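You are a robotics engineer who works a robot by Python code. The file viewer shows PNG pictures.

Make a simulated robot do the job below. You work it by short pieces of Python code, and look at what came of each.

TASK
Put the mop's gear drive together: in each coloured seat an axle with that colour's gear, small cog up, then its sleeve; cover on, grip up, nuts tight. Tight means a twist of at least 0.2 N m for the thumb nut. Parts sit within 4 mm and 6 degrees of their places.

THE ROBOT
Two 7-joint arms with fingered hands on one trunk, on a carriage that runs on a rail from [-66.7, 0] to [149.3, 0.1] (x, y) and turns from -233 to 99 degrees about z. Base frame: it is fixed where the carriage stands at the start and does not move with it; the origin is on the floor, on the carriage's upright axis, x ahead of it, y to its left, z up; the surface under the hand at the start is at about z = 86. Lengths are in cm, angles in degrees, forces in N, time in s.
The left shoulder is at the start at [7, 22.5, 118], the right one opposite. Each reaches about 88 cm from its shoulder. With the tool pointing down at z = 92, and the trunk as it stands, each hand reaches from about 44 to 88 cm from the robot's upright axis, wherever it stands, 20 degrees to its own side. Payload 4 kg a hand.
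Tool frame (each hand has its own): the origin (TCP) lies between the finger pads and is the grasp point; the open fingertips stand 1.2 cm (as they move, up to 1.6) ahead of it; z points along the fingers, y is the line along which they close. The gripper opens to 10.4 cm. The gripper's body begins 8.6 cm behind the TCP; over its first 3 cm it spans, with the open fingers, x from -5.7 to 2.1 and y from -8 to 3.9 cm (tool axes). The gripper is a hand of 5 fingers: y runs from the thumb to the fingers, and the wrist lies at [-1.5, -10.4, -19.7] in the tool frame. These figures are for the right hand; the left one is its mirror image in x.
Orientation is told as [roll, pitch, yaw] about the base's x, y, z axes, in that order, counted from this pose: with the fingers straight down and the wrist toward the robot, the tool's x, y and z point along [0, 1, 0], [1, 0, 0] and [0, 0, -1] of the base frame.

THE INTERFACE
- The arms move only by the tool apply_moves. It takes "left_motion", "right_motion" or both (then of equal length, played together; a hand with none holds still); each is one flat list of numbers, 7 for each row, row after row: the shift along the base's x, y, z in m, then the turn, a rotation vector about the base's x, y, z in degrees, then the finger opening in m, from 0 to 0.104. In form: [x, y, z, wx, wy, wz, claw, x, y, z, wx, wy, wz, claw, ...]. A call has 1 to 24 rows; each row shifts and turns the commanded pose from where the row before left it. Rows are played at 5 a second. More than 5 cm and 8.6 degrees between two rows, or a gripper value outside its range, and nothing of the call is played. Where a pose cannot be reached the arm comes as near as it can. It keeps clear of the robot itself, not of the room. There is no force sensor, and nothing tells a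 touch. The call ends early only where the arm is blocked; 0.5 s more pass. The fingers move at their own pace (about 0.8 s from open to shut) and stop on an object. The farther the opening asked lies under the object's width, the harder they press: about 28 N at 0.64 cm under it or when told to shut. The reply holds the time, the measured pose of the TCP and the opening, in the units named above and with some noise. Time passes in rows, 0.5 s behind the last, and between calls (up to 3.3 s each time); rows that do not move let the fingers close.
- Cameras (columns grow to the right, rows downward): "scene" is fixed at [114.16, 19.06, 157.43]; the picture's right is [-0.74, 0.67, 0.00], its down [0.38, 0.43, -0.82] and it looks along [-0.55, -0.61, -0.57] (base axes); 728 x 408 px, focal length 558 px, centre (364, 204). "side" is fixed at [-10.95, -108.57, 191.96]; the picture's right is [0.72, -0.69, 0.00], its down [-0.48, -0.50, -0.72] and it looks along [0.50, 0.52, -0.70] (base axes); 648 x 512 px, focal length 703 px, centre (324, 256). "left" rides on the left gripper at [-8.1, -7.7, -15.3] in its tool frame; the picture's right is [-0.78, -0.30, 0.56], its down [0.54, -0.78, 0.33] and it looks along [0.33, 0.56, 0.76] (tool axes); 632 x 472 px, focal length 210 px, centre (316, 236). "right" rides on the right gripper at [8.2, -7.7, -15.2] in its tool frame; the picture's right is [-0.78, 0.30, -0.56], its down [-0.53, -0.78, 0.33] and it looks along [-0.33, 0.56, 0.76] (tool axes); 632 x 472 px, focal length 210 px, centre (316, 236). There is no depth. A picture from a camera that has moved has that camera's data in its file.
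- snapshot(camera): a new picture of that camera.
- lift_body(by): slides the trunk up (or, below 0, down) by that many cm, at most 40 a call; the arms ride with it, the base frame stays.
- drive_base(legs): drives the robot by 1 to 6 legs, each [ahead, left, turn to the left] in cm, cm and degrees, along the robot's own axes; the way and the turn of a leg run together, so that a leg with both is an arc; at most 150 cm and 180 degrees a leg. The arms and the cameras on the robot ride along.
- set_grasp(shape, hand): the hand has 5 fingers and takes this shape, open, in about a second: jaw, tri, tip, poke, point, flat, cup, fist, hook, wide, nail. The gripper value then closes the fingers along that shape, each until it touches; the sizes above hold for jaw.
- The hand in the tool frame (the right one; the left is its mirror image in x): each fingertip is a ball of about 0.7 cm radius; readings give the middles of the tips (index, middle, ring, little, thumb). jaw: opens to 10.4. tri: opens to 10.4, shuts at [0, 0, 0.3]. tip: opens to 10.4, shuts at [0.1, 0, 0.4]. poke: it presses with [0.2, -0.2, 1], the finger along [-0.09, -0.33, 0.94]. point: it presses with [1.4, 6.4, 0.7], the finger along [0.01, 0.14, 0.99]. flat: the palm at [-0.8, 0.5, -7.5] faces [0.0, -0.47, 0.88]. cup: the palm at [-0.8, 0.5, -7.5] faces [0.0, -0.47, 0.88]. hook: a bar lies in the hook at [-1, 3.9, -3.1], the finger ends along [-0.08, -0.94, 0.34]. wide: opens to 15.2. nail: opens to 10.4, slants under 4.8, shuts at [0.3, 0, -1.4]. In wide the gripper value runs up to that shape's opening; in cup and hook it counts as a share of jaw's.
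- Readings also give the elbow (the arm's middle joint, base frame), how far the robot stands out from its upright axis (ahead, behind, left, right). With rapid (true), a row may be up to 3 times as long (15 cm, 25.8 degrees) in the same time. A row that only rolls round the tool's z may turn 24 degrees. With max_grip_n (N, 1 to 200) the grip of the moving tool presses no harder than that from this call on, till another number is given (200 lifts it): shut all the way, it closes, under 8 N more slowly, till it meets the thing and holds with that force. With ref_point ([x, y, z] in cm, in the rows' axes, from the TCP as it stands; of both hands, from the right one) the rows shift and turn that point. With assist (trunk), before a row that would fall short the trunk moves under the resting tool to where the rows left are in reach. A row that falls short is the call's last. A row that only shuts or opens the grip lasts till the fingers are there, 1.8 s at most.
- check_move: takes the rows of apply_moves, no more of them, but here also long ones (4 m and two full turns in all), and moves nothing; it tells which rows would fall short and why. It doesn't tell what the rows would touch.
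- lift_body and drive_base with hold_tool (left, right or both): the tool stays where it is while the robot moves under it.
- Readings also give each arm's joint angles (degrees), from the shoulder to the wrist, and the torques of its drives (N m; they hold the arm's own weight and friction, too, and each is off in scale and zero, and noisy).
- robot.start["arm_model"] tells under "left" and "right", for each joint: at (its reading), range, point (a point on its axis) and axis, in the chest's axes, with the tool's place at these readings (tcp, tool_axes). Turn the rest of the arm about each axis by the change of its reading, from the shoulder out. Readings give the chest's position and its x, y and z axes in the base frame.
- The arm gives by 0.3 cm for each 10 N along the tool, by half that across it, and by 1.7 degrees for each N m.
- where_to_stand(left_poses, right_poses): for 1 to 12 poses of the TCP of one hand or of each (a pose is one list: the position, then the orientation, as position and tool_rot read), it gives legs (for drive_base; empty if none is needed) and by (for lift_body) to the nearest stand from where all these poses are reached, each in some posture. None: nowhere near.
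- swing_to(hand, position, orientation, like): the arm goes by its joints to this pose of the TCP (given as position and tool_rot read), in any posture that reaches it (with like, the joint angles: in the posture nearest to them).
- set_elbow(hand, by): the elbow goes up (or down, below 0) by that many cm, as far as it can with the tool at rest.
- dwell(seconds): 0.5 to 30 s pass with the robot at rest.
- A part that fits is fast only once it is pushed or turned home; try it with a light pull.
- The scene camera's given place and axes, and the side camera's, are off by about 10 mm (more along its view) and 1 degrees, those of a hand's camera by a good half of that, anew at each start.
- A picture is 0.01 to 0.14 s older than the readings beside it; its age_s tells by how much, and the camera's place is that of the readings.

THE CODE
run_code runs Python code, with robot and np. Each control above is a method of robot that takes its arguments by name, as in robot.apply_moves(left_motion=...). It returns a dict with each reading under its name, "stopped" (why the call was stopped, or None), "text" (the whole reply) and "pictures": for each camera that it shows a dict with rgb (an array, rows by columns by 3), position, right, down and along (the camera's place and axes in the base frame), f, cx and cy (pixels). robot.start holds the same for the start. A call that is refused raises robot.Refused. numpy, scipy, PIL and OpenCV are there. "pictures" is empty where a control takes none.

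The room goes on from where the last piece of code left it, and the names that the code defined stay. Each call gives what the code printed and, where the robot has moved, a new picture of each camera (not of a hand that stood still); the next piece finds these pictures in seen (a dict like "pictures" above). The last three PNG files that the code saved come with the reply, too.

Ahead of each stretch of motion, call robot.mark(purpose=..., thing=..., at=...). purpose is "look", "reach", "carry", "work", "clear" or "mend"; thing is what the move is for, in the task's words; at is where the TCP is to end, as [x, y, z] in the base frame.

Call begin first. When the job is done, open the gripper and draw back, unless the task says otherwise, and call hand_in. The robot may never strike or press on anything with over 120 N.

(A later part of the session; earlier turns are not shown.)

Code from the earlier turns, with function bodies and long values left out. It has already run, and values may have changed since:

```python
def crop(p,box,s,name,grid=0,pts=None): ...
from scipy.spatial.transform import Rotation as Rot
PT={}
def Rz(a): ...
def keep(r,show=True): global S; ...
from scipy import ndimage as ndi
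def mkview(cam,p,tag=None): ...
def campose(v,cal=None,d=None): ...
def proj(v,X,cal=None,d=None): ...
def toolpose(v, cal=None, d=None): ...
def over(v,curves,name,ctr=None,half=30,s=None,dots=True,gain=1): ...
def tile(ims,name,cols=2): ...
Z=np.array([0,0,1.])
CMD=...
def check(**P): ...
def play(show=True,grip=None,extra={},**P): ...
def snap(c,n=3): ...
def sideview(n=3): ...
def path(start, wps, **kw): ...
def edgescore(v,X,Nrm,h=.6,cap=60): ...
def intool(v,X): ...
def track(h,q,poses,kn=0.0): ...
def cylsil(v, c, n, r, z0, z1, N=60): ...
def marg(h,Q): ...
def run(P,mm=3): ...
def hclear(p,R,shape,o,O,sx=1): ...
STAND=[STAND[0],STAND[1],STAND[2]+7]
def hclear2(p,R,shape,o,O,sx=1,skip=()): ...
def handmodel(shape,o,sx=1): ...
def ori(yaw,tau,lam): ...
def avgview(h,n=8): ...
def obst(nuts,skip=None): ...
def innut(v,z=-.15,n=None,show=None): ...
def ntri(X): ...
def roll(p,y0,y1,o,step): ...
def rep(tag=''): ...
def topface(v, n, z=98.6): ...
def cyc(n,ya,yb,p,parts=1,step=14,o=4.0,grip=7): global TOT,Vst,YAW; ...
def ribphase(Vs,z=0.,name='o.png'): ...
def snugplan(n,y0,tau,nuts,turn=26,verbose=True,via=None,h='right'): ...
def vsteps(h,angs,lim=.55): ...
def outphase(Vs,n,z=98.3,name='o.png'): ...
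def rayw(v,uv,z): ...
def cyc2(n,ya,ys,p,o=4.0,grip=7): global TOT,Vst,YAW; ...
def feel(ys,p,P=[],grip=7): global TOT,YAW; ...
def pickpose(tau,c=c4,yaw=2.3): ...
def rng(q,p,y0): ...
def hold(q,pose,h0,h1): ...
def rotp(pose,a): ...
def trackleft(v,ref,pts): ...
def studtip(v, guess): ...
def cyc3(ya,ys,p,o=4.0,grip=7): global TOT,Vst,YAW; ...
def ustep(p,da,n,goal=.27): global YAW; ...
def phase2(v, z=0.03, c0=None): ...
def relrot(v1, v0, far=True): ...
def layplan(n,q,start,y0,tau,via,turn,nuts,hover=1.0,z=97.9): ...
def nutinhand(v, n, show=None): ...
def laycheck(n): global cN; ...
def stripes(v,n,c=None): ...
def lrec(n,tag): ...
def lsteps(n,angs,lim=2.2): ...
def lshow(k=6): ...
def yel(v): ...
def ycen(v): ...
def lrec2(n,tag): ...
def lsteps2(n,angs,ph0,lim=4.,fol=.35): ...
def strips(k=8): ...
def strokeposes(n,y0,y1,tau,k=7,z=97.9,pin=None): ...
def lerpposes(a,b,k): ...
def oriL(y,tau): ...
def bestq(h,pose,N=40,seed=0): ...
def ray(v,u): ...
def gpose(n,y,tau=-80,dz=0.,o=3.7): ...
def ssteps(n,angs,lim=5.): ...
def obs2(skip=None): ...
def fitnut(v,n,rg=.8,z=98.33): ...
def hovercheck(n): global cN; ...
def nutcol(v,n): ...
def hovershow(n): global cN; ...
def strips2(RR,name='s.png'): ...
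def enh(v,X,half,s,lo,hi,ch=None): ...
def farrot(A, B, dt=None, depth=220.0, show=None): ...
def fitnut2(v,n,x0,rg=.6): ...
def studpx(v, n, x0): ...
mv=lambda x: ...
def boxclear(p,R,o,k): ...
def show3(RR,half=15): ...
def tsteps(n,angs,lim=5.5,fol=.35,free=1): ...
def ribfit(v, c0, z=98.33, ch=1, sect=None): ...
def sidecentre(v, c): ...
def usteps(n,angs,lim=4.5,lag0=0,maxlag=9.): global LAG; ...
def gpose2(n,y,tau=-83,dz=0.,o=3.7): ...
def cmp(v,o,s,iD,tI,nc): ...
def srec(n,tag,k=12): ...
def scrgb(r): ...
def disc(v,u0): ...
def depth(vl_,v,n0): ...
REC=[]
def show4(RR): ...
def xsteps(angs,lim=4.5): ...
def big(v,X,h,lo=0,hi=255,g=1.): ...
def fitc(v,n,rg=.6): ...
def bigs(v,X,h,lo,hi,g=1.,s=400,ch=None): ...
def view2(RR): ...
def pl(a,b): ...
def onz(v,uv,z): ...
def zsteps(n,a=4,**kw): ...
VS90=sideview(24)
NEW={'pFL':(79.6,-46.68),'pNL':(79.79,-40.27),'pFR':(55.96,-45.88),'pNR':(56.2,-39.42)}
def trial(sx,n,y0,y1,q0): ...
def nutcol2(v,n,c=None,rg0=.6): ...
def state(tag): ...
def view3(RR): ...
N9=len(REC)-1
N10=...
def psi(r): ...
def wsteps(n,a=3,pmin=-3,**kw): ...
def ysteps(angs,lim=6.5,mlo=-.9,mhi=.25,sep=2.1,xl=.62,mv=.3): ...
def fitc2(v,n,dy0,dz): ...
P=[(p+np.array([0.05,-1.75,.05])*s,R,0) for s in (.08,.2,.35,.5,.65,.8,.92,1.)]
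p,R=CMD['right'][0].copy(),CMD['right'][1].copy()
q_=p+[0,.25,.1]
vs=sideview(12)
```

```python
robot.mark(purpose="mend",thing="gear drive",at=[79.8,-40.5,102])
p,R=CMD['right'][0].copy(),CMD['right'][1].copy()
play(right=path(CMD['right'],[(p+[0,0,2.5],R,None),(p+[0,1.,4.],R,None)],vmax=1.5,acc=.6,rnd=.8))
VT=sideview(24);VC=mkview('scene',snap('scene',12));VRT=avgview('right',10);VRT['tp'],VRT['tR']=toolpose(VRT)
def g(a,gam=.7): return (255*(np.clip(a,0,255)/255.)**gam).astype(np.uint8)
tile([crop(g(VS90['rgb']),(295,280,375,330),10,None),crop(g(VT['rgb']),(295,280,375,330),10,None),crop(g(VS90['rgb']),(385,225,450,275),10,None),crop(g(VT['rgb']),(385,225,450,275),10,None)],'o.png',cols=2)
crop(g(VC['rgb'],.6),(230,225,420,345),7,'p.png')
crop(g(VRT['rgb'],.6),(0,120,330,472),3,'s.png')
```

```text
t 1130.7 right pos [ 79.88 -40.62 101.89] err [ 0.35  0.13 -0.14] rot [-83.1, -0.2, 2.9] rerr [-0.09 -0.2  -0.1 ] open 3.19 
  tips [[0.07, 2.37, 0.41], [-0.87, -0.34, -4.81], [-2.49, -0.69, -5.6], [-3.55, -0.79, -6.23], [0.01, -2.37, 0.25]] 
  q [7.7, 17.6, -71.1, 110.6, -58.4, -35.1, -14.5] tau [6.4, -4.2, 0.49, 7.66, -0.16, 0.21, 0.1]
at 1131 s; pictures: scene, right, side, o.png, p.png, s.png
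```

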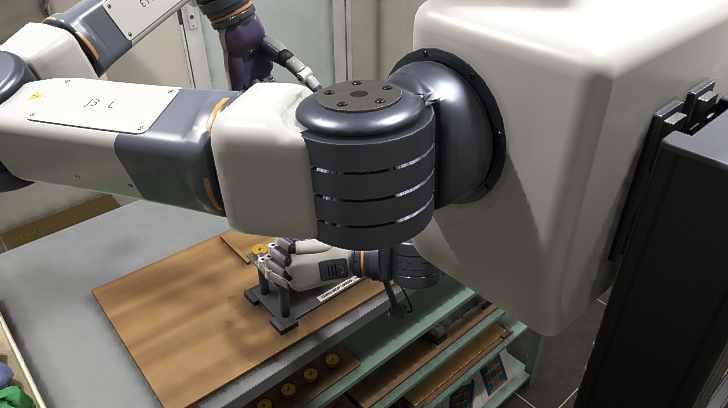

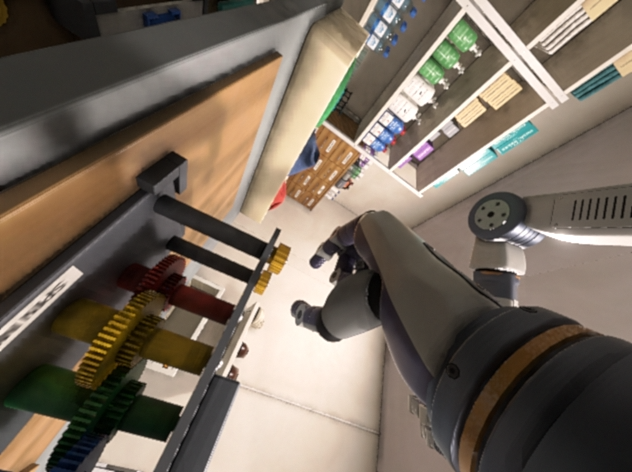

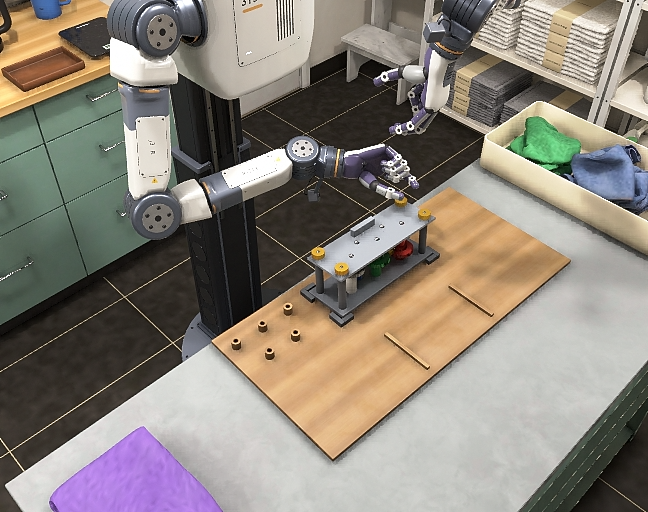

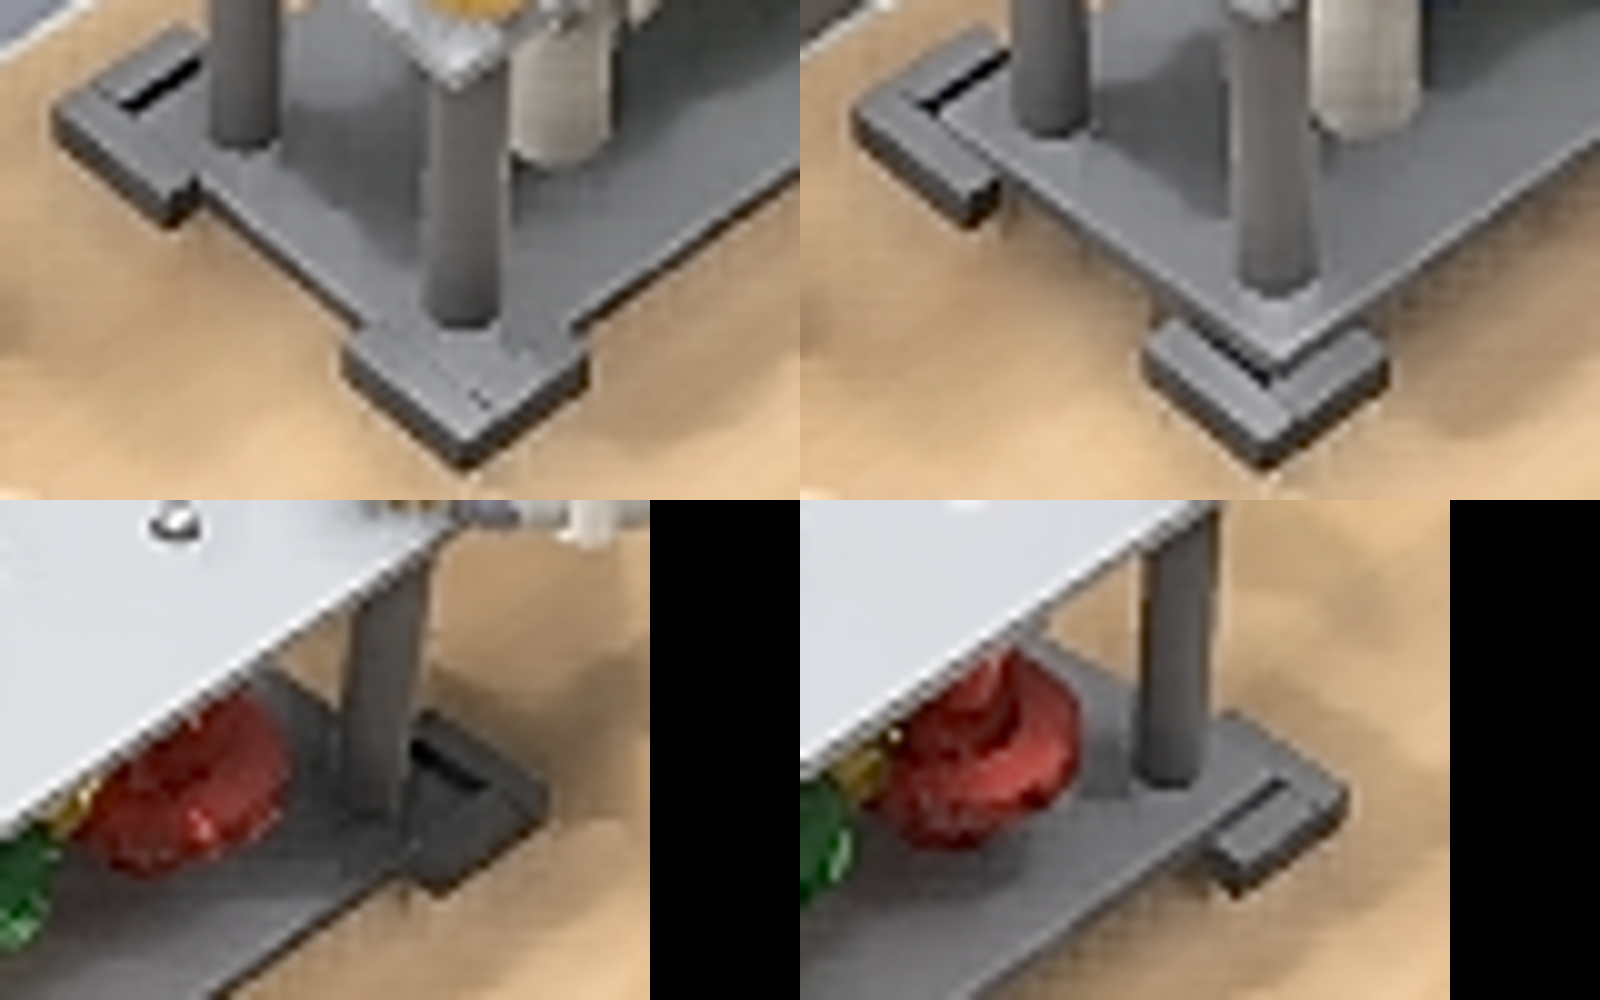

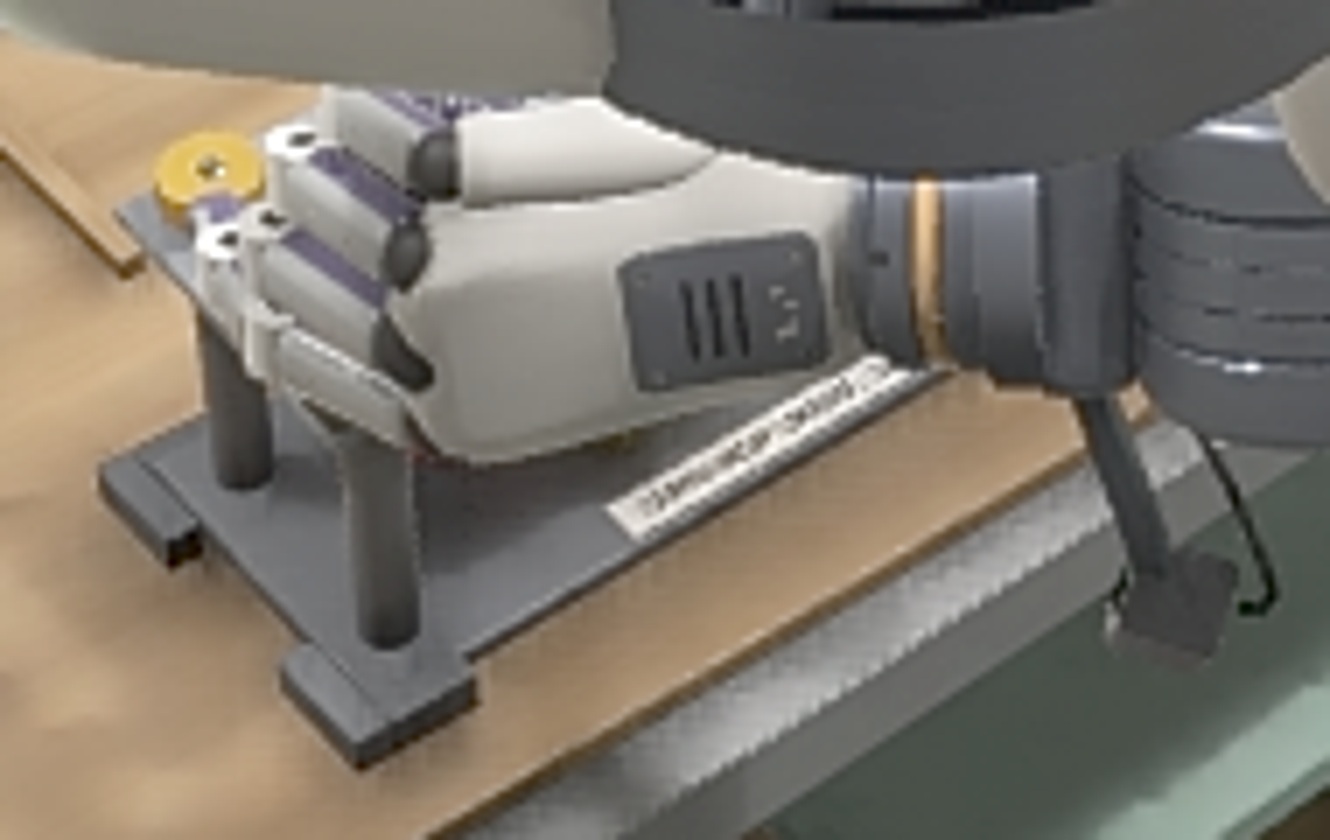

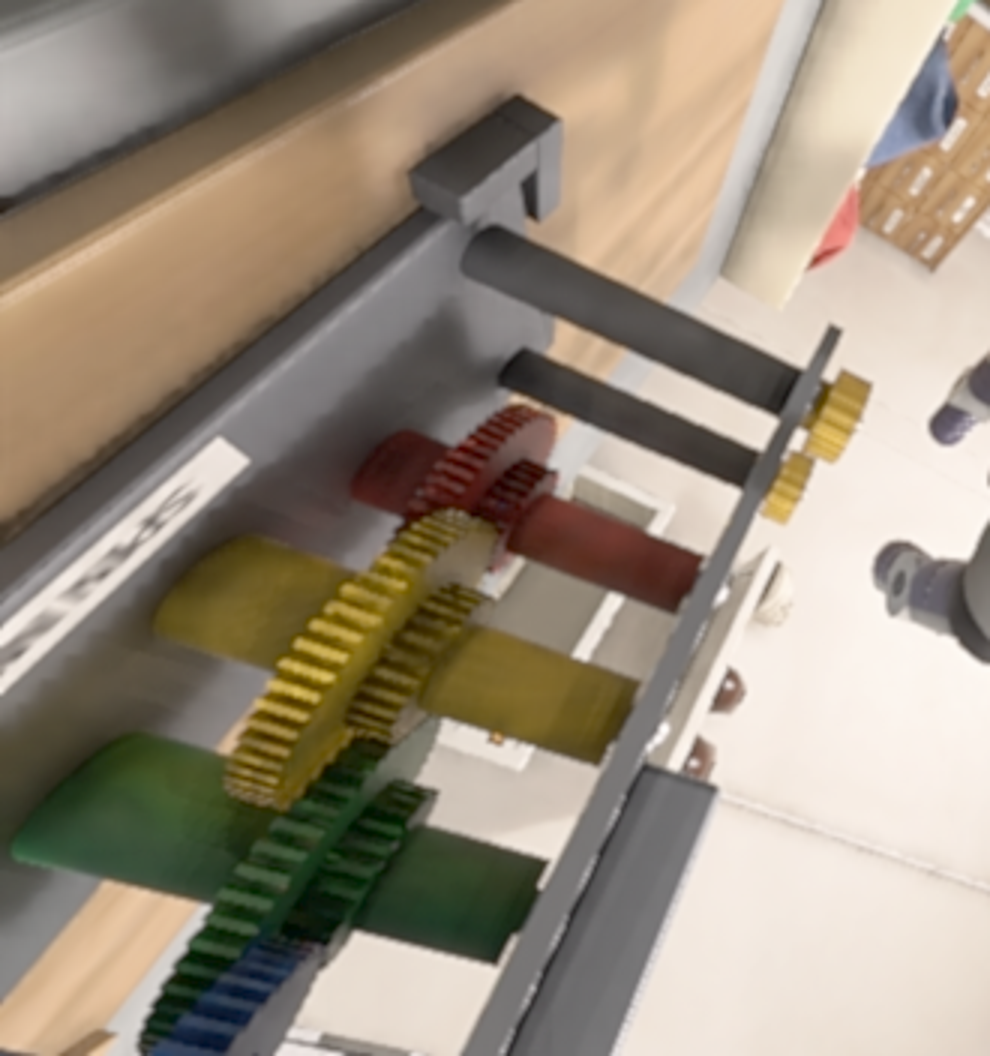

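```python
from scipy.optimize import least_squares
import cv2
V0=REC[N9]['vs'];V0s=REC[N10]['vs']
print({k:np.round(PT[k],2) for k in PT})
def flow(va,vb,u,h=5,rg=9):
    A=va['rgb'].astype(np.float32);B=vb['rgb'].astype(np.float32);s=8
    def patch(I,c,hh):
        g_=np.arange(-hh*s,hh*s+1)/s;yy,xx=np.meshgrid(g_+c[1]-.5,g_+c[0]-.5,indexing='ij')
        return np.stack([ndi.map_coordinates(I[...,k],[yy,xx],order=3) for k in range(3)],-1).astype(np.float32)
    m=cv2.matchTemplate(patch(B,u,h+rg),patch(A,u,h),cv2.TM_CCOEFF_NORMED);k=np.unravel_index(m.argmax(),m.shape)
    return np.array([k[1],k[0]])/s-rg,m.max()
pts={'n1':[79.54,-46.56,98.33],'n2':[55.94,-45.86,98.33],'n3':[56.16,-39.4,98.33],'bar1':[65.1,-40.0,98],'bar2':[71,-40.2,98]}
for nm,uv in (('a1',(352.2,260.8)),('a2',(357.6,246.2)),('a3',(378.3,243.2)),('a4',(383.2,229.9)),('a5',(402.9,227.2))):
    xy=onz(V0,np.array(uv),97.2);pts[nm]=[xy[0],xy[1],97.2]
pts['b2']=[55.94-.45,-45.86-.45,87.95];pts['b3']=[56.16-.45,-39.4-.45,87.95];pts['b1']=[79.54-.45,-46.56-.45,87.95]
obs=[]
for nm,X in pts.items():
    u=proj(V0s,np.array([X],float))[0];d_,sc=flow(V0s,VT,u,h=3 if nm[0] in 'ab' and nm[:3]!='bar' else 5,rg=8);print(nm,u.round(1),d_,round(sc,2));obs.append((nm,np.array(X,float),u+d_,sc))
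```

```text
{'a1': array([ 49.6 , -38.72,  96.36]), 'a2': array([ 43.23, -38.52,  96.33]), 'a3': array([ 36.8 , -38.31,  96.38]), 'a4': array([ 46.23, -44.61,  96.32]), 'a5': array([ 39.8 , -44.39,  96.38]), 'bFL': array([101.41, -69.35,  86.98]), 'bFR': array([ 31.47, -68.87,  86.99]), 'bNL': array([101.5 , -35.59,  86.98]), 'bNR': array([ 31.71, -35.17,  86.98]), 'cA': array([ 78.26, -65.51,  88.44]), 'cB': array([ 78.3 , -59.11,  88.44]), 'cBl': array([ 62.89, -61.16,  88.43]), 'cC': array([ 54.65, -65.35,  88.44]), 'cD': array([ 54.69, -58.97,  88.44]), 'cG': array([ 66.45, -63.27,  88.44]), 'cR': array([ 73.66, -63.33,  88.43]), 'cW': array([ 59.26, -63.23,  88.44]), 'cY': array([ 70.08, -61.21,  88.43]), 'gB': array([ 63.27, -72.02,  88.2 ]), 'gG': array([ 88.74, -42.4 ,  88.76]), 'gR': array([ 96.51, -46.75,  88.75]), 'gW': array([ 87.62, -59.  ,  88.75]), 'gY': array([ 84.09, -73.18,  87.55]), 'k1': array([ 79.94, -66.96,  88.42]), 'k2': array([ 79.99, -57.63,  88.32]), 'k3': array([ 53.05, -57.43,  88.28]), 'k4': array([ 52.92, -66.85,  88.36]), 'lB': array([ 33.65, -61.2 ,  89.1 ]), 'lG': array([ 51.65, -35.51,  90.03]), 'lR': array([ 25.  , -41.76,  90.63]), 'lW': array([ 53.95, -72.86,  86.98]), 'lY': array([ 45.37, -49.  ,  90.92]), 'n1': array([ 87.35, -51.89,  88.51]), 'n2': array([ 51.15, -52.73,  88.49]), 'n3': array([ 41.02, -68.86,  88.48]), 'pFL': array([ 79.6, -46.8,  98.5]), 'pFR': array([ 55.96, -46.  ,  98.5 ]), 'pNL': array([ 79.87, -40.32,  98.5 ]), 'pNR': array([ 56.2 , -39.54,  98.5 ]), 'sB': array([ 65.42, -42.09,  92.57]), 'sG': array([ 68.97, -44.27,  91.68]), 'sR': array([ 76.16, -44.51,  89.87]), 'sW': array([ 61.76, -44.08,  93.44]), 'sY': array([ 72.61, -42.3 ,  90.75]), 'bar': array([ 66.5 , -59.25,  89.95]), 'gR0': array([ 96.95, -39.45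,  88.76]), 'xG': array([ 66.59, -44.74,  97.35]), 'xB': array([ 63.01, -42.64,  97.38]), 'xW': array([ 59.43, -44.69,  97.35]), 'n4': array([ 92.74, -72.51,  87.19])}
n1 [426.1 217.4] [-1.62 -5.  ] 0.86
n2 [342.4 273.4] [-1.  -6.5] 0.85
n3 [319.2 255.6] [-1.12 -3.88] 0.79
bar1 [353.6 236.4] [-1.25 -3.5 ] 0.89
bar2 [374.5 223.2] [-1.38 -3.25] 0.91
a1 [352.  260.8] [-0.88 -5.  ] 0.91
a2 [357.7 246. ] [-1.   -4.25] 0.79
a3 [378.3 243.3] [-0.88 -4.25] 0.8
a4 [383.  229.9] [-1.62 -3.62] 0.7
a5 [403.  227.3] [-1.25 -4.12] 0.88
b2 [341.2 312.8] [ 1.38 -3.25] 0.97
b3 [319.1 294.9] [ 0.88 -1.38] 0.96
b1 [421.3 256.2] [ 0.25 -2.62] 0.96
at 1131 s; pictures: none, as the robot has not moved
```

```python
C0=np.array([(79.54+79.85+55.94+56.16)/4,(-46.56-40.16-45.86-39.4)/4,87.15]);yaw0=np.degrees(np.arctan2(-46.56-40.16+45.86+39.4,79.54+79.85-55.94-56.16));Ry=Rz(yaw0)
corn={k:C0+Ry@np.array([sx*13.5,sy*4.85,0]) for k,(sx,sy) in dict(NR_x54=(-1,1),FR_x54=(-1,-1),NL_x81=(1,1),FL_x81=(1,-1)).items()}
def tf(x,X): return C0+x[:3]+(X-C0)@Rot.from_rotvec(np.radians(x[3:])).as_matrix().T
def res(x):
    r_=[(proj(VT,tf(x,X[None]))[0]-u)*(sc**4) for nm,X,u,sc in obs]
    zc=[tf(x,c)[2]-87.15 for c in corn.values()]
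    return np.r_[np.concatenate(r_),min(zc)*20]
sol=least_squares(res,[0,0,.5,-4,1,0]);x=sol.x;print(x.round(2),np.abs(sol.fun).max().round(2))
for k,c in corn.items(): print(k,c.round(2),(tf(x,c)-c).round(2))
J=sol.jac;print(np.sqrt(np.diag(np.linalg.inv(J.T@J)))*.15)
```

```text
[ 0.01 -0.18  0.63 -4.24  1.25  0.75] 0.17
NR_x54 [ 54.53 -37.73  87.15] [-0.06 -0.36  0.54]
FR_x54 [ 54.23 -47.43  87.15] [ 0.08 -0.34  1.26]
NL_x81 [ 81.52 -38.56  87.15] [-0.06 -0.02  0.  ]
FL_x81 [ 81.22 -48.26  87.15] [ 0.08 -0.    0.72]
[0.06 0.05 0.04 0.19 0.15 0.12]
at 1131 s; pictures: none, as the robot has not moved
```

```python
post=tf(x,np.array([[56.2,-39.54,92.6]]))[0];print(post)
R6=ori(0,-83,0);p,R=CMD['right'][0].copy(),CMD['right'][1].copy()
off=np.array([.48,.08,0]);pre=np.array([post[0],-35.3,92.8])-off
W=[(np.array([74.,-35.0,102.]),R6,None),(np.array([57.5,-34.8,97.5]),R6,None),(pre,R6,None)]
P=path(CMD['right'],W,vmax=3.2,wmax=7,acc=1.0,rnd=3)
print(len(P),check(right=P)[:150])
Q=track('right',S['right_joint angles'],P,kn=.05);print(Q[-1].round(),marg('right',Q))
def clr(p,R,o):
    X,rr=handmodel('tip',o,1);Wp=p+X@R.T;out={}
    def box(x0,x1,y0,y1,z0,z1):
        D=np.stack([np.maximum(x0-Wp[:,0],Wp[:,0]-x1),np.maximum(y0-Wp[:,1],Wp[:,1]-y1),np.maximum(z0-Wp[:,2],Wp[:,2]-z1)],1)
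        return (np.linalg.norm(np.maximum(D,0),axis=1)+np.minimum(D.max(1),0)-rr).min().round(2)
    def cyl(x_,y_,r_,z0,z1):
        dr=np.hypot(Wp[:,0]-x_,Wp[:,1]-y_)-r_;dz=np.maximum(z0-Wp[:,2],Wp[:,2]-z1)
        return (np.where((dr>0)&(dz>0),np.hypot(dr,dz),np.maximum(dr,dz))-rr).min().round(2)
    return dict(cover=box(54.6,81.6,-47.6,-37.3,96.4,99.6),table=box(-50,150,-100,-31.5,60,86),board=box(30,104,-70,-33,80,89.1),gW=cyl(60.8,-43.9,2.8,93,96),gB=cyl(64.4,-41.9,3.1,92,95.5),post=cyl(post[0],post[1],.8,88,97))
for a in P[::2]+[P[-1]]: print(a[0].round(1),clr(a[0]+off,a[1],3.3))
grasp=np.array([post[0],post[1]+.0,92.8]);print('at post',clr(grasp,R6,3.3))
```

```text
[ 56.28 -39.47  93.22]
13 every row is in reach
right fingertips at the last pose, as now bent (base frame): [[58.5, -35.7, 92.7], [55.8, -30.6, 94.2], [55.5, -30.0, 95.9], [55
[  -3.   52.  -70.  110. -107.  -40.   46.] 22.050992666961122
[ 79.1 -40.3 102. ] {'cover': np.float64(1.62), 'table': np.float64(9.39), 'board': np.float64(8.18), 'gW': np.float64(13.69), 'gB': np.float64(10.23), 'post': np.float64(17.44)}
[ 76.2 -37.3 102. ] {'cover': np.float64(1.57), 'table': np.float64(11.48), 'board': np.float64(10.82), 'gW': np.float64(12.59), 'gB': np.float64(9.2), 'post': np.float64(16.4)}
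[ 71.4 -35.  101.3] {'cover': np.float64(1.89), 'table': np.float64(12.96), 'board': np.float64(11.17), 'gW': np.float64(10.09), 'gB': np.float64(7.08), 'post': np.float64(12.56)}
[ 65.6 -34.9  99.7] {'cover': np.float64(1.42), 'table': np.float64(12.17), 'board': np.float64(9.62), 'gW': np.float64(6.7), 'gB': np.float64(4.89), 'post': np.float64(7.4)}
[ 59.8 -34.8  98.1] {'cover': np.float64(1.49), 'table': np.float64(11.04), 'board': np.float64(8.08), 'gW': np.float64(5.83), 'gB': np.float64(3.95), 'post': np.float64(3.35)}
[ 56.5 -35.1  94.7] {'cover': np.float64(1.88), 'table': np.float64(7.62), 'board': np.float64(4.67), 'gW': np.float64(5.09), 'gB': np.float64(4.4), 'post': np.float64(2.97)}
[ 55.8 -35.4  92.8] {'cover': np.float64(3.34), 'table': np.float64(5.71), 'board': np.float64(2.75), 'gW': np.float64(5.01), 'gB': np.float64(4.66), 'post': np.float64(3.0)}
[ 55.8 -35.4  92.8] {'cover': np.float64(3.34), 'table': np.float64(5.71), 'board': np.float64(2.75), 'gW': np.float64(5.01), 'gB': np.float64(4.66), 'post': np.float64(3.0)}
at post {'cover': np.float64(0.12), 'table': np.float64(5.53), 'board': np.float64(2.61), 'gW': np.float64(1.11), 'gB': np.float64(2.16), 'post': np.float64(0.93)}
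at 1131 s; pictures: scene, side
```

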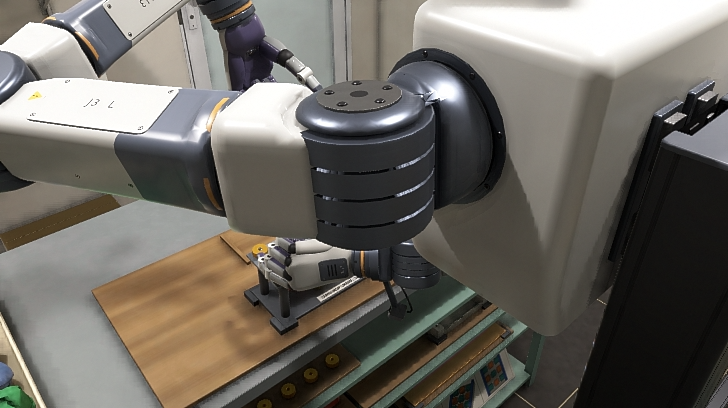

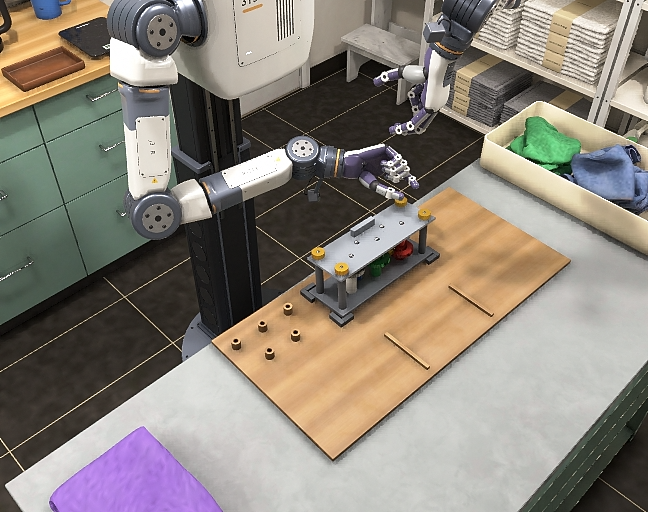

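```python
robot.mark(purpose="mend",thing="gear drive",at=[56.3,-36.3,91.8])
post=tf(x,np.array([[56.2,-39.54,91.2]]))[0];pre=np.array([post[0],-36.3,91.8])-off
W=[(np.array([74.,-35.0,102.]),R6,None),(np.array([57.5,-34.8,97.]),R6,None),(np.array([pre[0],-35.3,92.6]),R6,None),(pre,R6,None)]
P=path(CMD['right'],W,vmax=3.2,wmax=7,acc=1.0,rnd=2.5)
print(min(min(clr(a[0]+off,a[1],3.3).values()) for a in P),clr(np.array([post[0],post[1],91.8]),R6,3.3))
if run(P):
    v=avgview('right',8);v['tp'],v['tR']=toolpose(v);vs=sideview(8)
    line=np.array([tf(x,np.array([[56.2,-39.54,z]]))[0] for z in np.linspace(88,96.5,18)])
    t=campose(v)[1];e=np.cross(line[0]-t,Z);e/=np.linalg.norm(e)
    tile([over(v,[line+.75*e,line-.75*e],None,half=70,s=5,gain=1.6),crop(vs['rgb'],(260,225,380,335),6,None)],'o.png',cols=2)
    print(intool(v,post))
```

```text
1.43 {'cover': np.float64(0.38), 'table': np.float64(4.71), 'board': np.float64(1.61), 'gW': np.float64(1.44), 'gB': np.float64(2.14), 'post': np.float64(0.93)}
13 [  -2.   50.  -70.  107. -108.  -39.   49.] marg 22.6 j2 52 clear 12.2 every row is in reach
t 1133.6 right pos [ 56.05 -36.2   91.88] err [0.28 0.18 0.08] rot [-83.1, -0.2, 0.0] rerr [-0.1 -0.2 -0. ] open 3.19 
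  tips [[0.07, 2.37, 0.41], [-0.87, -0.34, -4.81], [-2.49, -0.69, -5.6], [-3.55, -0.79, -6.23], [0.01, -2.37, 0.25]] 
  q [-2.0, 50.9, -70.2, 107.4, -108.3, -39.7, 48.9] tau [2.96, 7.88, 1.51, 6.17, -0.12, -0.59, 0.09]
[-0.37  0.31  3.24]
at 1134 s; pictures: scene, right, side, o.png
```

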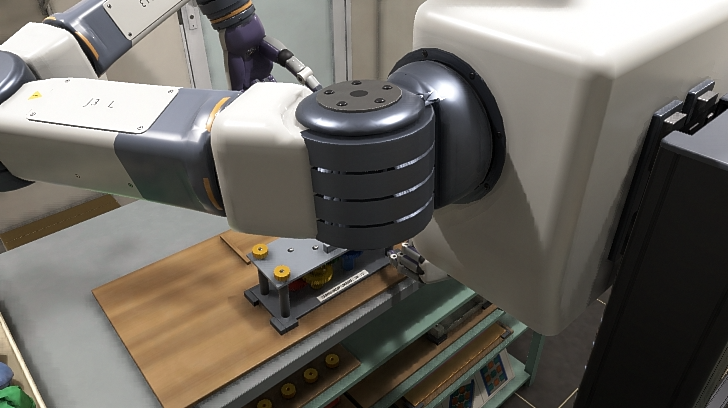

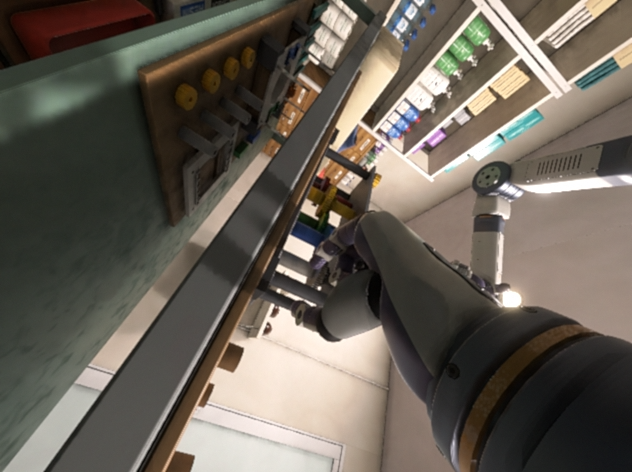

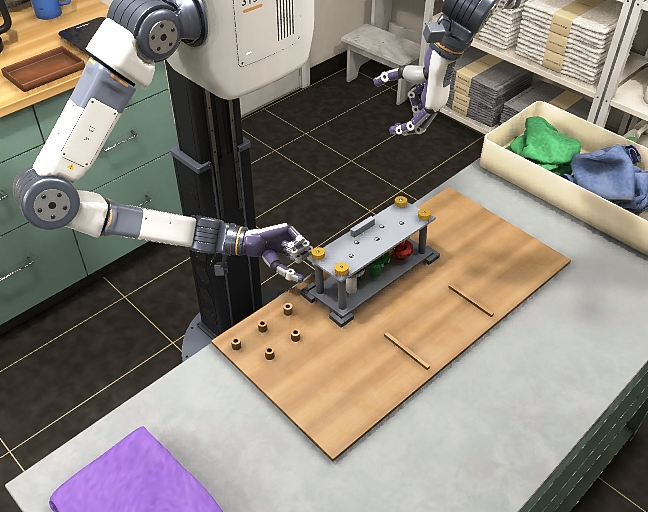

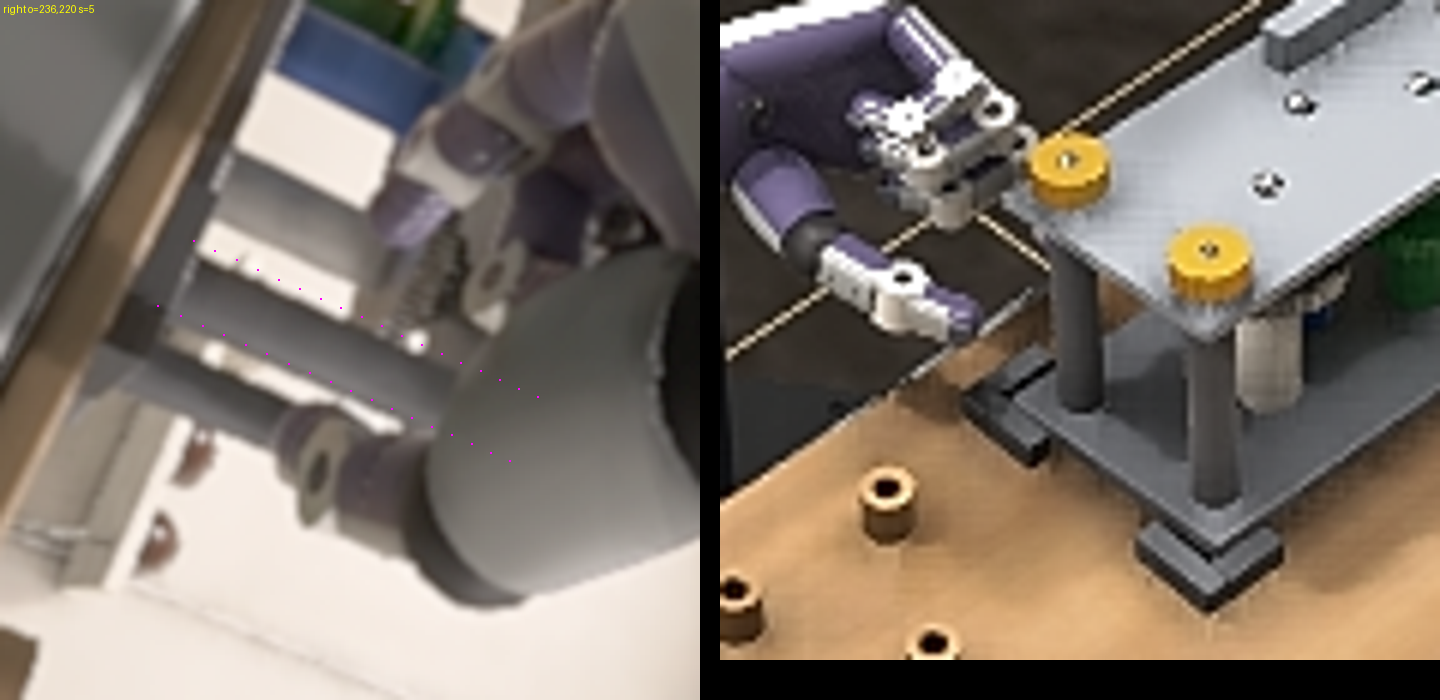

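```python
robot.mark(purpose="mend",thing="gear drive",at=[56.2,-38.9,91.8])
p,R=CMD['right'][0].copy(),CMD['right'][1].copy()
pg=p+np.array([.12,-3.25,-.1])
P=path(CMD['right'],[(pg,R,None)],vmax=1.2,acc=.5)
play(right=P+[(pg,R,0),(pg,R,0)],grip=8)
va=sideview(6)
play(right=[(pg+[0,dy,0],R,0) for dy in (.15,.35,.55,.7)])
vs=sideview(12)
tile([crop(g(va['rgb']),(290,245,370,330),8,None),crop(g(vs['rgb']),(290,245,370,330),8,None)],'o.png',cols=2)
for n in ('pFR','pFL','pNR','pNL'): print(n,(fitc(vs,n,.6)[:2]-NEW[n]).round(2))
```

```text
t 1136.8 right pos [ 56.24 -39.67  91.71] err [ 0.35 -0.04  0.01] rot [-83.0, -0.1, 0.0] rerr [-0.  -0.1 -0. ] open 0.55 
  tips [[0.18, 0.86, 0.39], [-0.87, -0.32, -5.63], [-2.47, -0.53, -6.24], [-3.62, -0.66, -6.84], [-0.01, -1.21, 0.3]] 
  q [1.6, 49.4, -69.0, 105.1, -106.9, -36.6, 50.6] tau [3.27, 7.63, 1.01, 5.57, -0.13, -0.53, 0.13]
t 1137.8 right pos [ 56.16 -39.51  91.54] err [ 0.27 -0.58 -0.16] rot [-83.0, -0.1, -0.1] rerr [-0.  -0.1 -0.1] open 0.47 
  tips [[0.06, 0.83, 0.37], [-1.01, -0.21, -5.74], [-2.54, -0.52, -6.51], [-3.58, -0.55, -7.02], [0.12, -1.02, 0.28]] 
  q [1.2, 49.5, -69.1, 105.3, -107.0, -36.9, 50.3] tau [-0.13, 8.36, -1.83, 7.92, -0.49, -0.36, 0.08]
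pFR [0.18 0.54]
pFL [0.16 0.54]
pNR [0.  0.4]
pNL [0.04 0.43]
at 1138 s; pictures: scene, right, side, o.png
```

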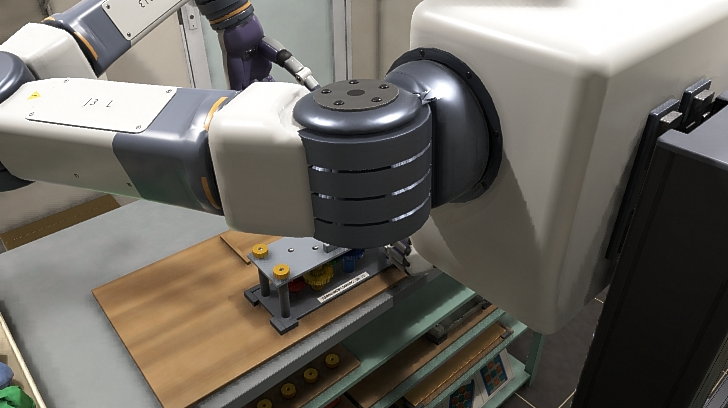

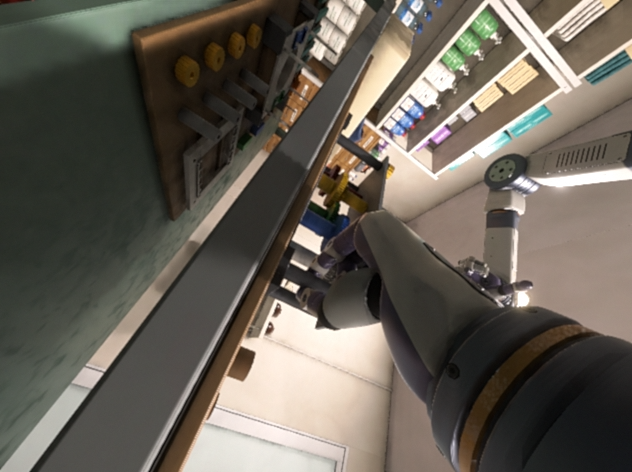

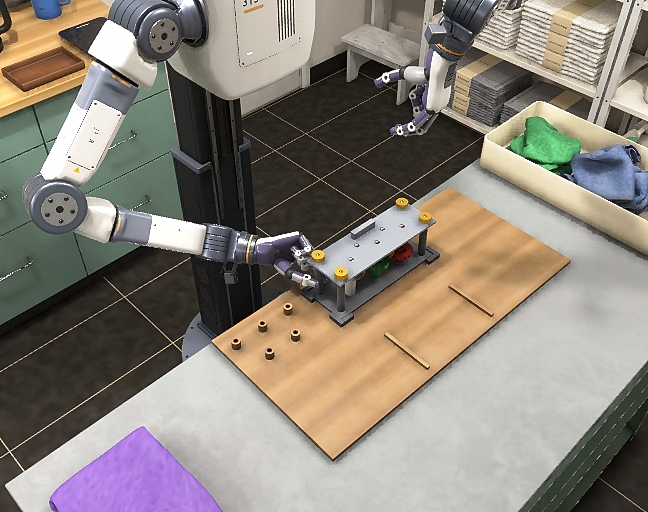

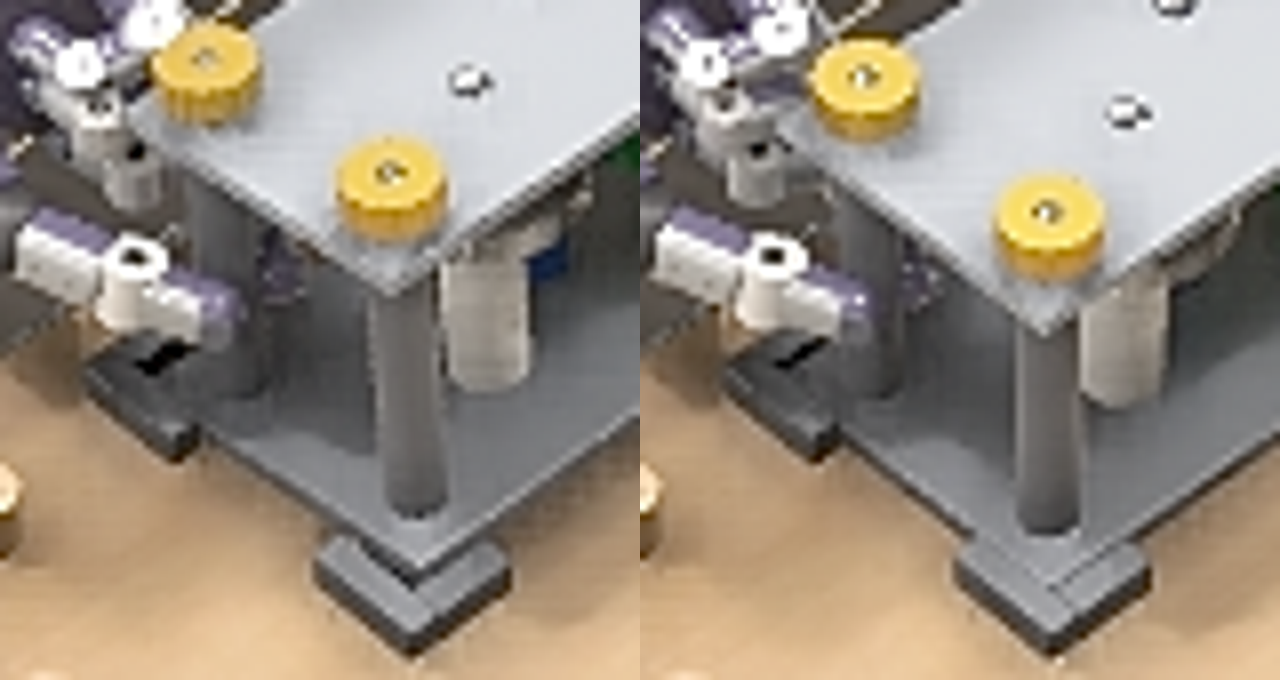

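```python
robot.mark(purpose="clear",thing="gear drive",at=[56.2,-35,93])
p,R=CMD['right'][0].copy(),CMD['right'][1].copy()
q_=p+[0,-.5,0]
P=[(p+[0,-.25,0],R,0),(q_,R,0),(q_,R,3.3)]
P+=path([q_,R,3.3],[(q_+[0,3.6,.1],R,None),(q_+[1,4.6,3.5],R,None)],vmax=2.,acc=.7,rnd=1.2)
play(right=P)
VS91=sideview(24)
for n in ('pFR','pFL','pNR','pNL'): print(n,(fitc(VS91,n,.6)[:2]-NEW[n]).round(2))
tile([crop(g(VS90['rgb']),(290,185,450,335),5,None),crop(g(VS91['rgb']),(290,185,450,335),5,None)],'o.png',cols=2)
for nm,u in (('board corner',(334.,458.)),('board corner 2',(569.,261.))): print(nm,flow(VS90,VS91,np.array(u),h=6,rg=4))
```

```text
t 1140.8 right pos [ 57.19 -34.74  95.06] err [ 0.3   0.09 -0.14] rot [-83.0, -0.1, -0.1] rerr [-0.  -0.1 -0.1] open 3.4 
  tips [[0.01, 2.42, 0.45], [-0.92, -0.41, -4.71], [-2.47, -0.71, -5.57], [-3.55, -0.84, -6.18], [0.0, -2.41, 0.29]] 
  q [-5.4, 52.5, -68.1, 115.3, -102.9, -38.2, 40.1] tau [2.5, 8.36, 0.88, 6.1, -0.23, -0.58, 0.17]
pFR [-0.02  0.06]
pFL [-0.08  0.08]
pNR [-0.02  0.06]
pNL [0.02 0.07]
board corner (array([0., 0.]), np.float32(0.9971506))
board corner 2 (array([-0.12,  0.  ]), np.float32(0.974588))
at 1141 s; pictures: scene, right, side, o.png
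```

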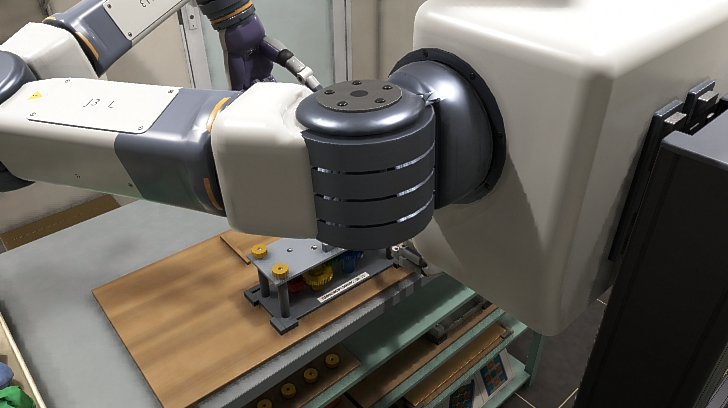

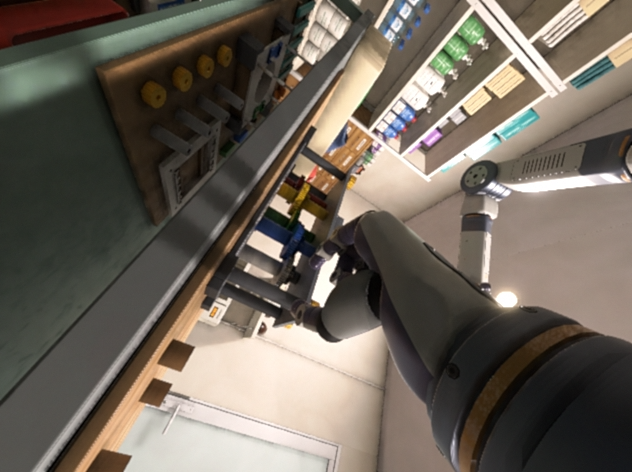

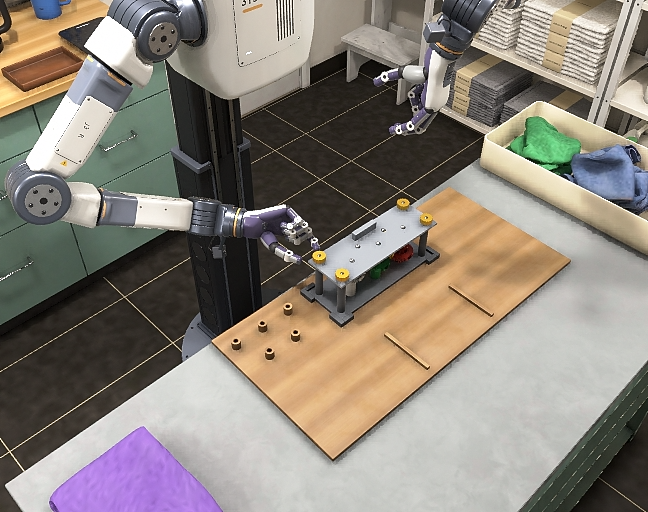

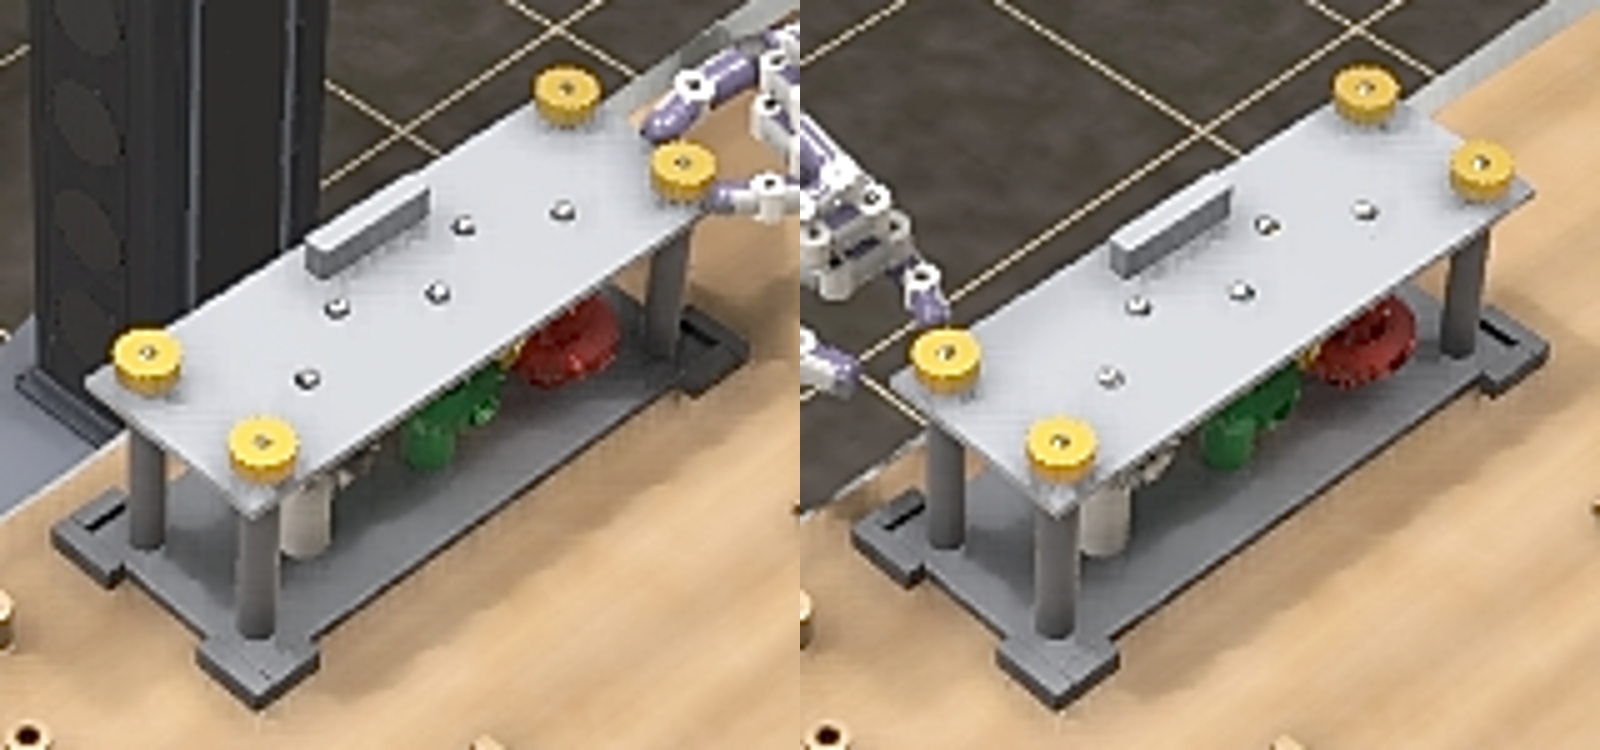

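```python
NEW={n:tuple(fitc(VS91,n,.6)[:2]) for n in NEW}
for n in NEW: PT[n]=np.array([NEW[n][0],NEW[n][1]-.12,98.5])
ST0=list(STAND)
for sx in (88,93,98,103):
    print(sx,'n4',trial(sx,'pNL',-55,-105,[5,25,-60,110,-68,-75,3]))
STAND[0]=ST0[0]
O={'pFLn':(*PT['pFL'][:2],1.32,98.4)}
for y in (-55,-70,-85,-95,-100,-105,-110):
    Ry=ori(y,-83,0);pc=np.array([*PT['pNL'][:2],97.8])-.25*Ry[:,2]*[1,1,0]
    print(y,hclear(pc,Ry,'tip',3.3,O),hclear(pc,Ry,'tip',1.4,O)[0],(pc+Ry@np.array([8.2,-7.7,-15.2])).round(1))
```

```text
88 n4 ([-2.0, 11.0, -64.0, 102.0, -81.0, -83.0, 3.0], [9.0, -20.0, -42.0, 66.0, -91.0, -113.0, 11.0], np.float64(2.2), 0.0, np.float64(8.2))
93 n4 ([-3.0, 19.0, -62.0, 107.0, -79.0, -81.0, 4.0], [5.0, -13.0, -40.0, 76.0, -90.0, -110.0, 8.0], np.float64(5.4), 0.0, np.float64(8.2))
98 n4 ([-5.0, 27.0, -59.0, 112.0, -76.0, -80.0, 7.0], [3.0, -7.0, -38.0, 84.0, -88.0, -107.0, 5.0], np.float64(8.1), 0.0, np.float64(8.2))
103 n4 ([-7.0, 35.0, -57.0, 115.0, -73.0, -78.0, 11.0], [1.0, -0.0, -37.0, 90.0, -84.0, -105.0, 4.0], np.float64(10.1), 0.0, np.float64(8.2))
-55 (2.62, 'pFLn', [0.0, 2.4, 0.4]) 3.23 [ 88.8 -24.6  91.5]
-70 (2.21, 'pFLn', [0.1, 2.5, 0.1]) 2.86 [ 92.5 -27.5  91.5]
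-85 (1.73, 'pFLn', [0.2, 3.0, -0.9]) 2.29 [ 95.4 -31.2  91.5]
-95 (1.34, 'pFLn', [0.2, 3.0, -0.9]) 1.9 [ 96.8 -34.1  91.5]
-100 (1.15, 'pFLn', [0.3, 3.1, -1.4]) 1.64 [ 97.2 -35.6  91.5]
-105 (0.91, 'pFLn', [0.3, 3.3, -1.9]) 1.28 [ 97.6 -37.1  91.5]
-110 (0.64, 'pFLn', [0.4, 3.4, -2.3]) 0.86 [ 97.8 -38.7  91.5]
at 1141 s; pictures: none, as the robot has not moved
```

```python
robot.mark(purpose="reach",thing="thumb nut",at=[80,-40.3,104])
p,R=CMD['right'][0].copy(),CMD['right'][1].copy()
W=[(np.array([55.,-35.,101.]),ori(-10,-83,0),None),(np.array([46.5,-40.,104.5]),ori(-62,-83,0),None)]
P=path(CMD['right'],W,vmax=3.2,wmax=7.5,acc=1.0,rnd=3)
O=obst(['pFL','pNL','pFR','pNR'])
print([hclear2(a[0]+[.3,.1,0],a[1],'tip',3.3,O)[:2] for a in P]);print([(a[0]+a[1]@np.array([8.2,-7.7,-15.2])).round(1).tolist() for a in P[::3]])
if min(hclear2(a[0]+[.3,.1,0],a[1],'tip',3.3,O)[0] for a in P)>1.2 and run(P):
    x0=S['robot x, y, heading'][0];h0=S['robot x, y, heading'][2]
    r=keep(robot.drive_base(legs=[[0,103-x0,0]]),False)
    print(r['stopped'],S['robot x, y, heading'],S['chest position'],S['right_position'],S['right_tool_rot'],S['left_position'])
    STAND[0]=S['chest position'][0];STAND[1]=S['robot x, y, heading'][2];STAND[2]=S['chest position'][2]
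    CMD['right']=[np.array(S['right_position']),Rz(S['robot x, y, heading'][2]-h0)@CMD['right'][1],CMD['right'][2]]
```

```text
[(1.94, 'cover'), (1.81, 'cover'), (2.46, 'pNRn'), (2.64, 'pNRn'), (2.75, 'pNRn'), (3.07, 'pNRn'), (3.46, 'pNRn'), (3.81, 'pNRn'), (4.36, 'pNRn'), (4.76, 'pNRn'), (4.99, 'pNRn'), (5.04, 'pNRn')]
[[49.3, -18.6, 89.6], [50.8, -18.0, 95.0], [54.0, -20.0, 96.5], [56.6, -24.3, 97.9]]
12 [-11.  24. -48. 124. -75. -79.  -6.] marg 15.4 j2 53 clear 10.1 every row is in reach
t 1143.6 right pos [ 46.73 -39.86 104.56] err [0.23 0.14 0.06] rot [-83.0, 0.2, -62.2] rerr [ 0.18  0.09 -0.2 ] open 3.4 
  tips [[0.01, 2.42, 0.45], [-0.92, -0.41, -4.71], [-2.47, -0.71, -5.57], [-3.55, -0.84, -6.18], [0.0, -2.41, 0.29]] 
  q [-10.6, 24.6, -48.3, 124.2, -74.9, -80.0, -5.7] tau [2.81, 1.1, -0.18, 6.44, -0.67, 0.09, 0.18]
None [102.3, 0.4, -89.7] [102.98, 0.1, 136.92] [81.15, -39.78, 104.45] [-83.0, 0.2, -62.2] [107.22, -39.88, 124.46]
at 1147 s; pictures: scene, right, left, side
```

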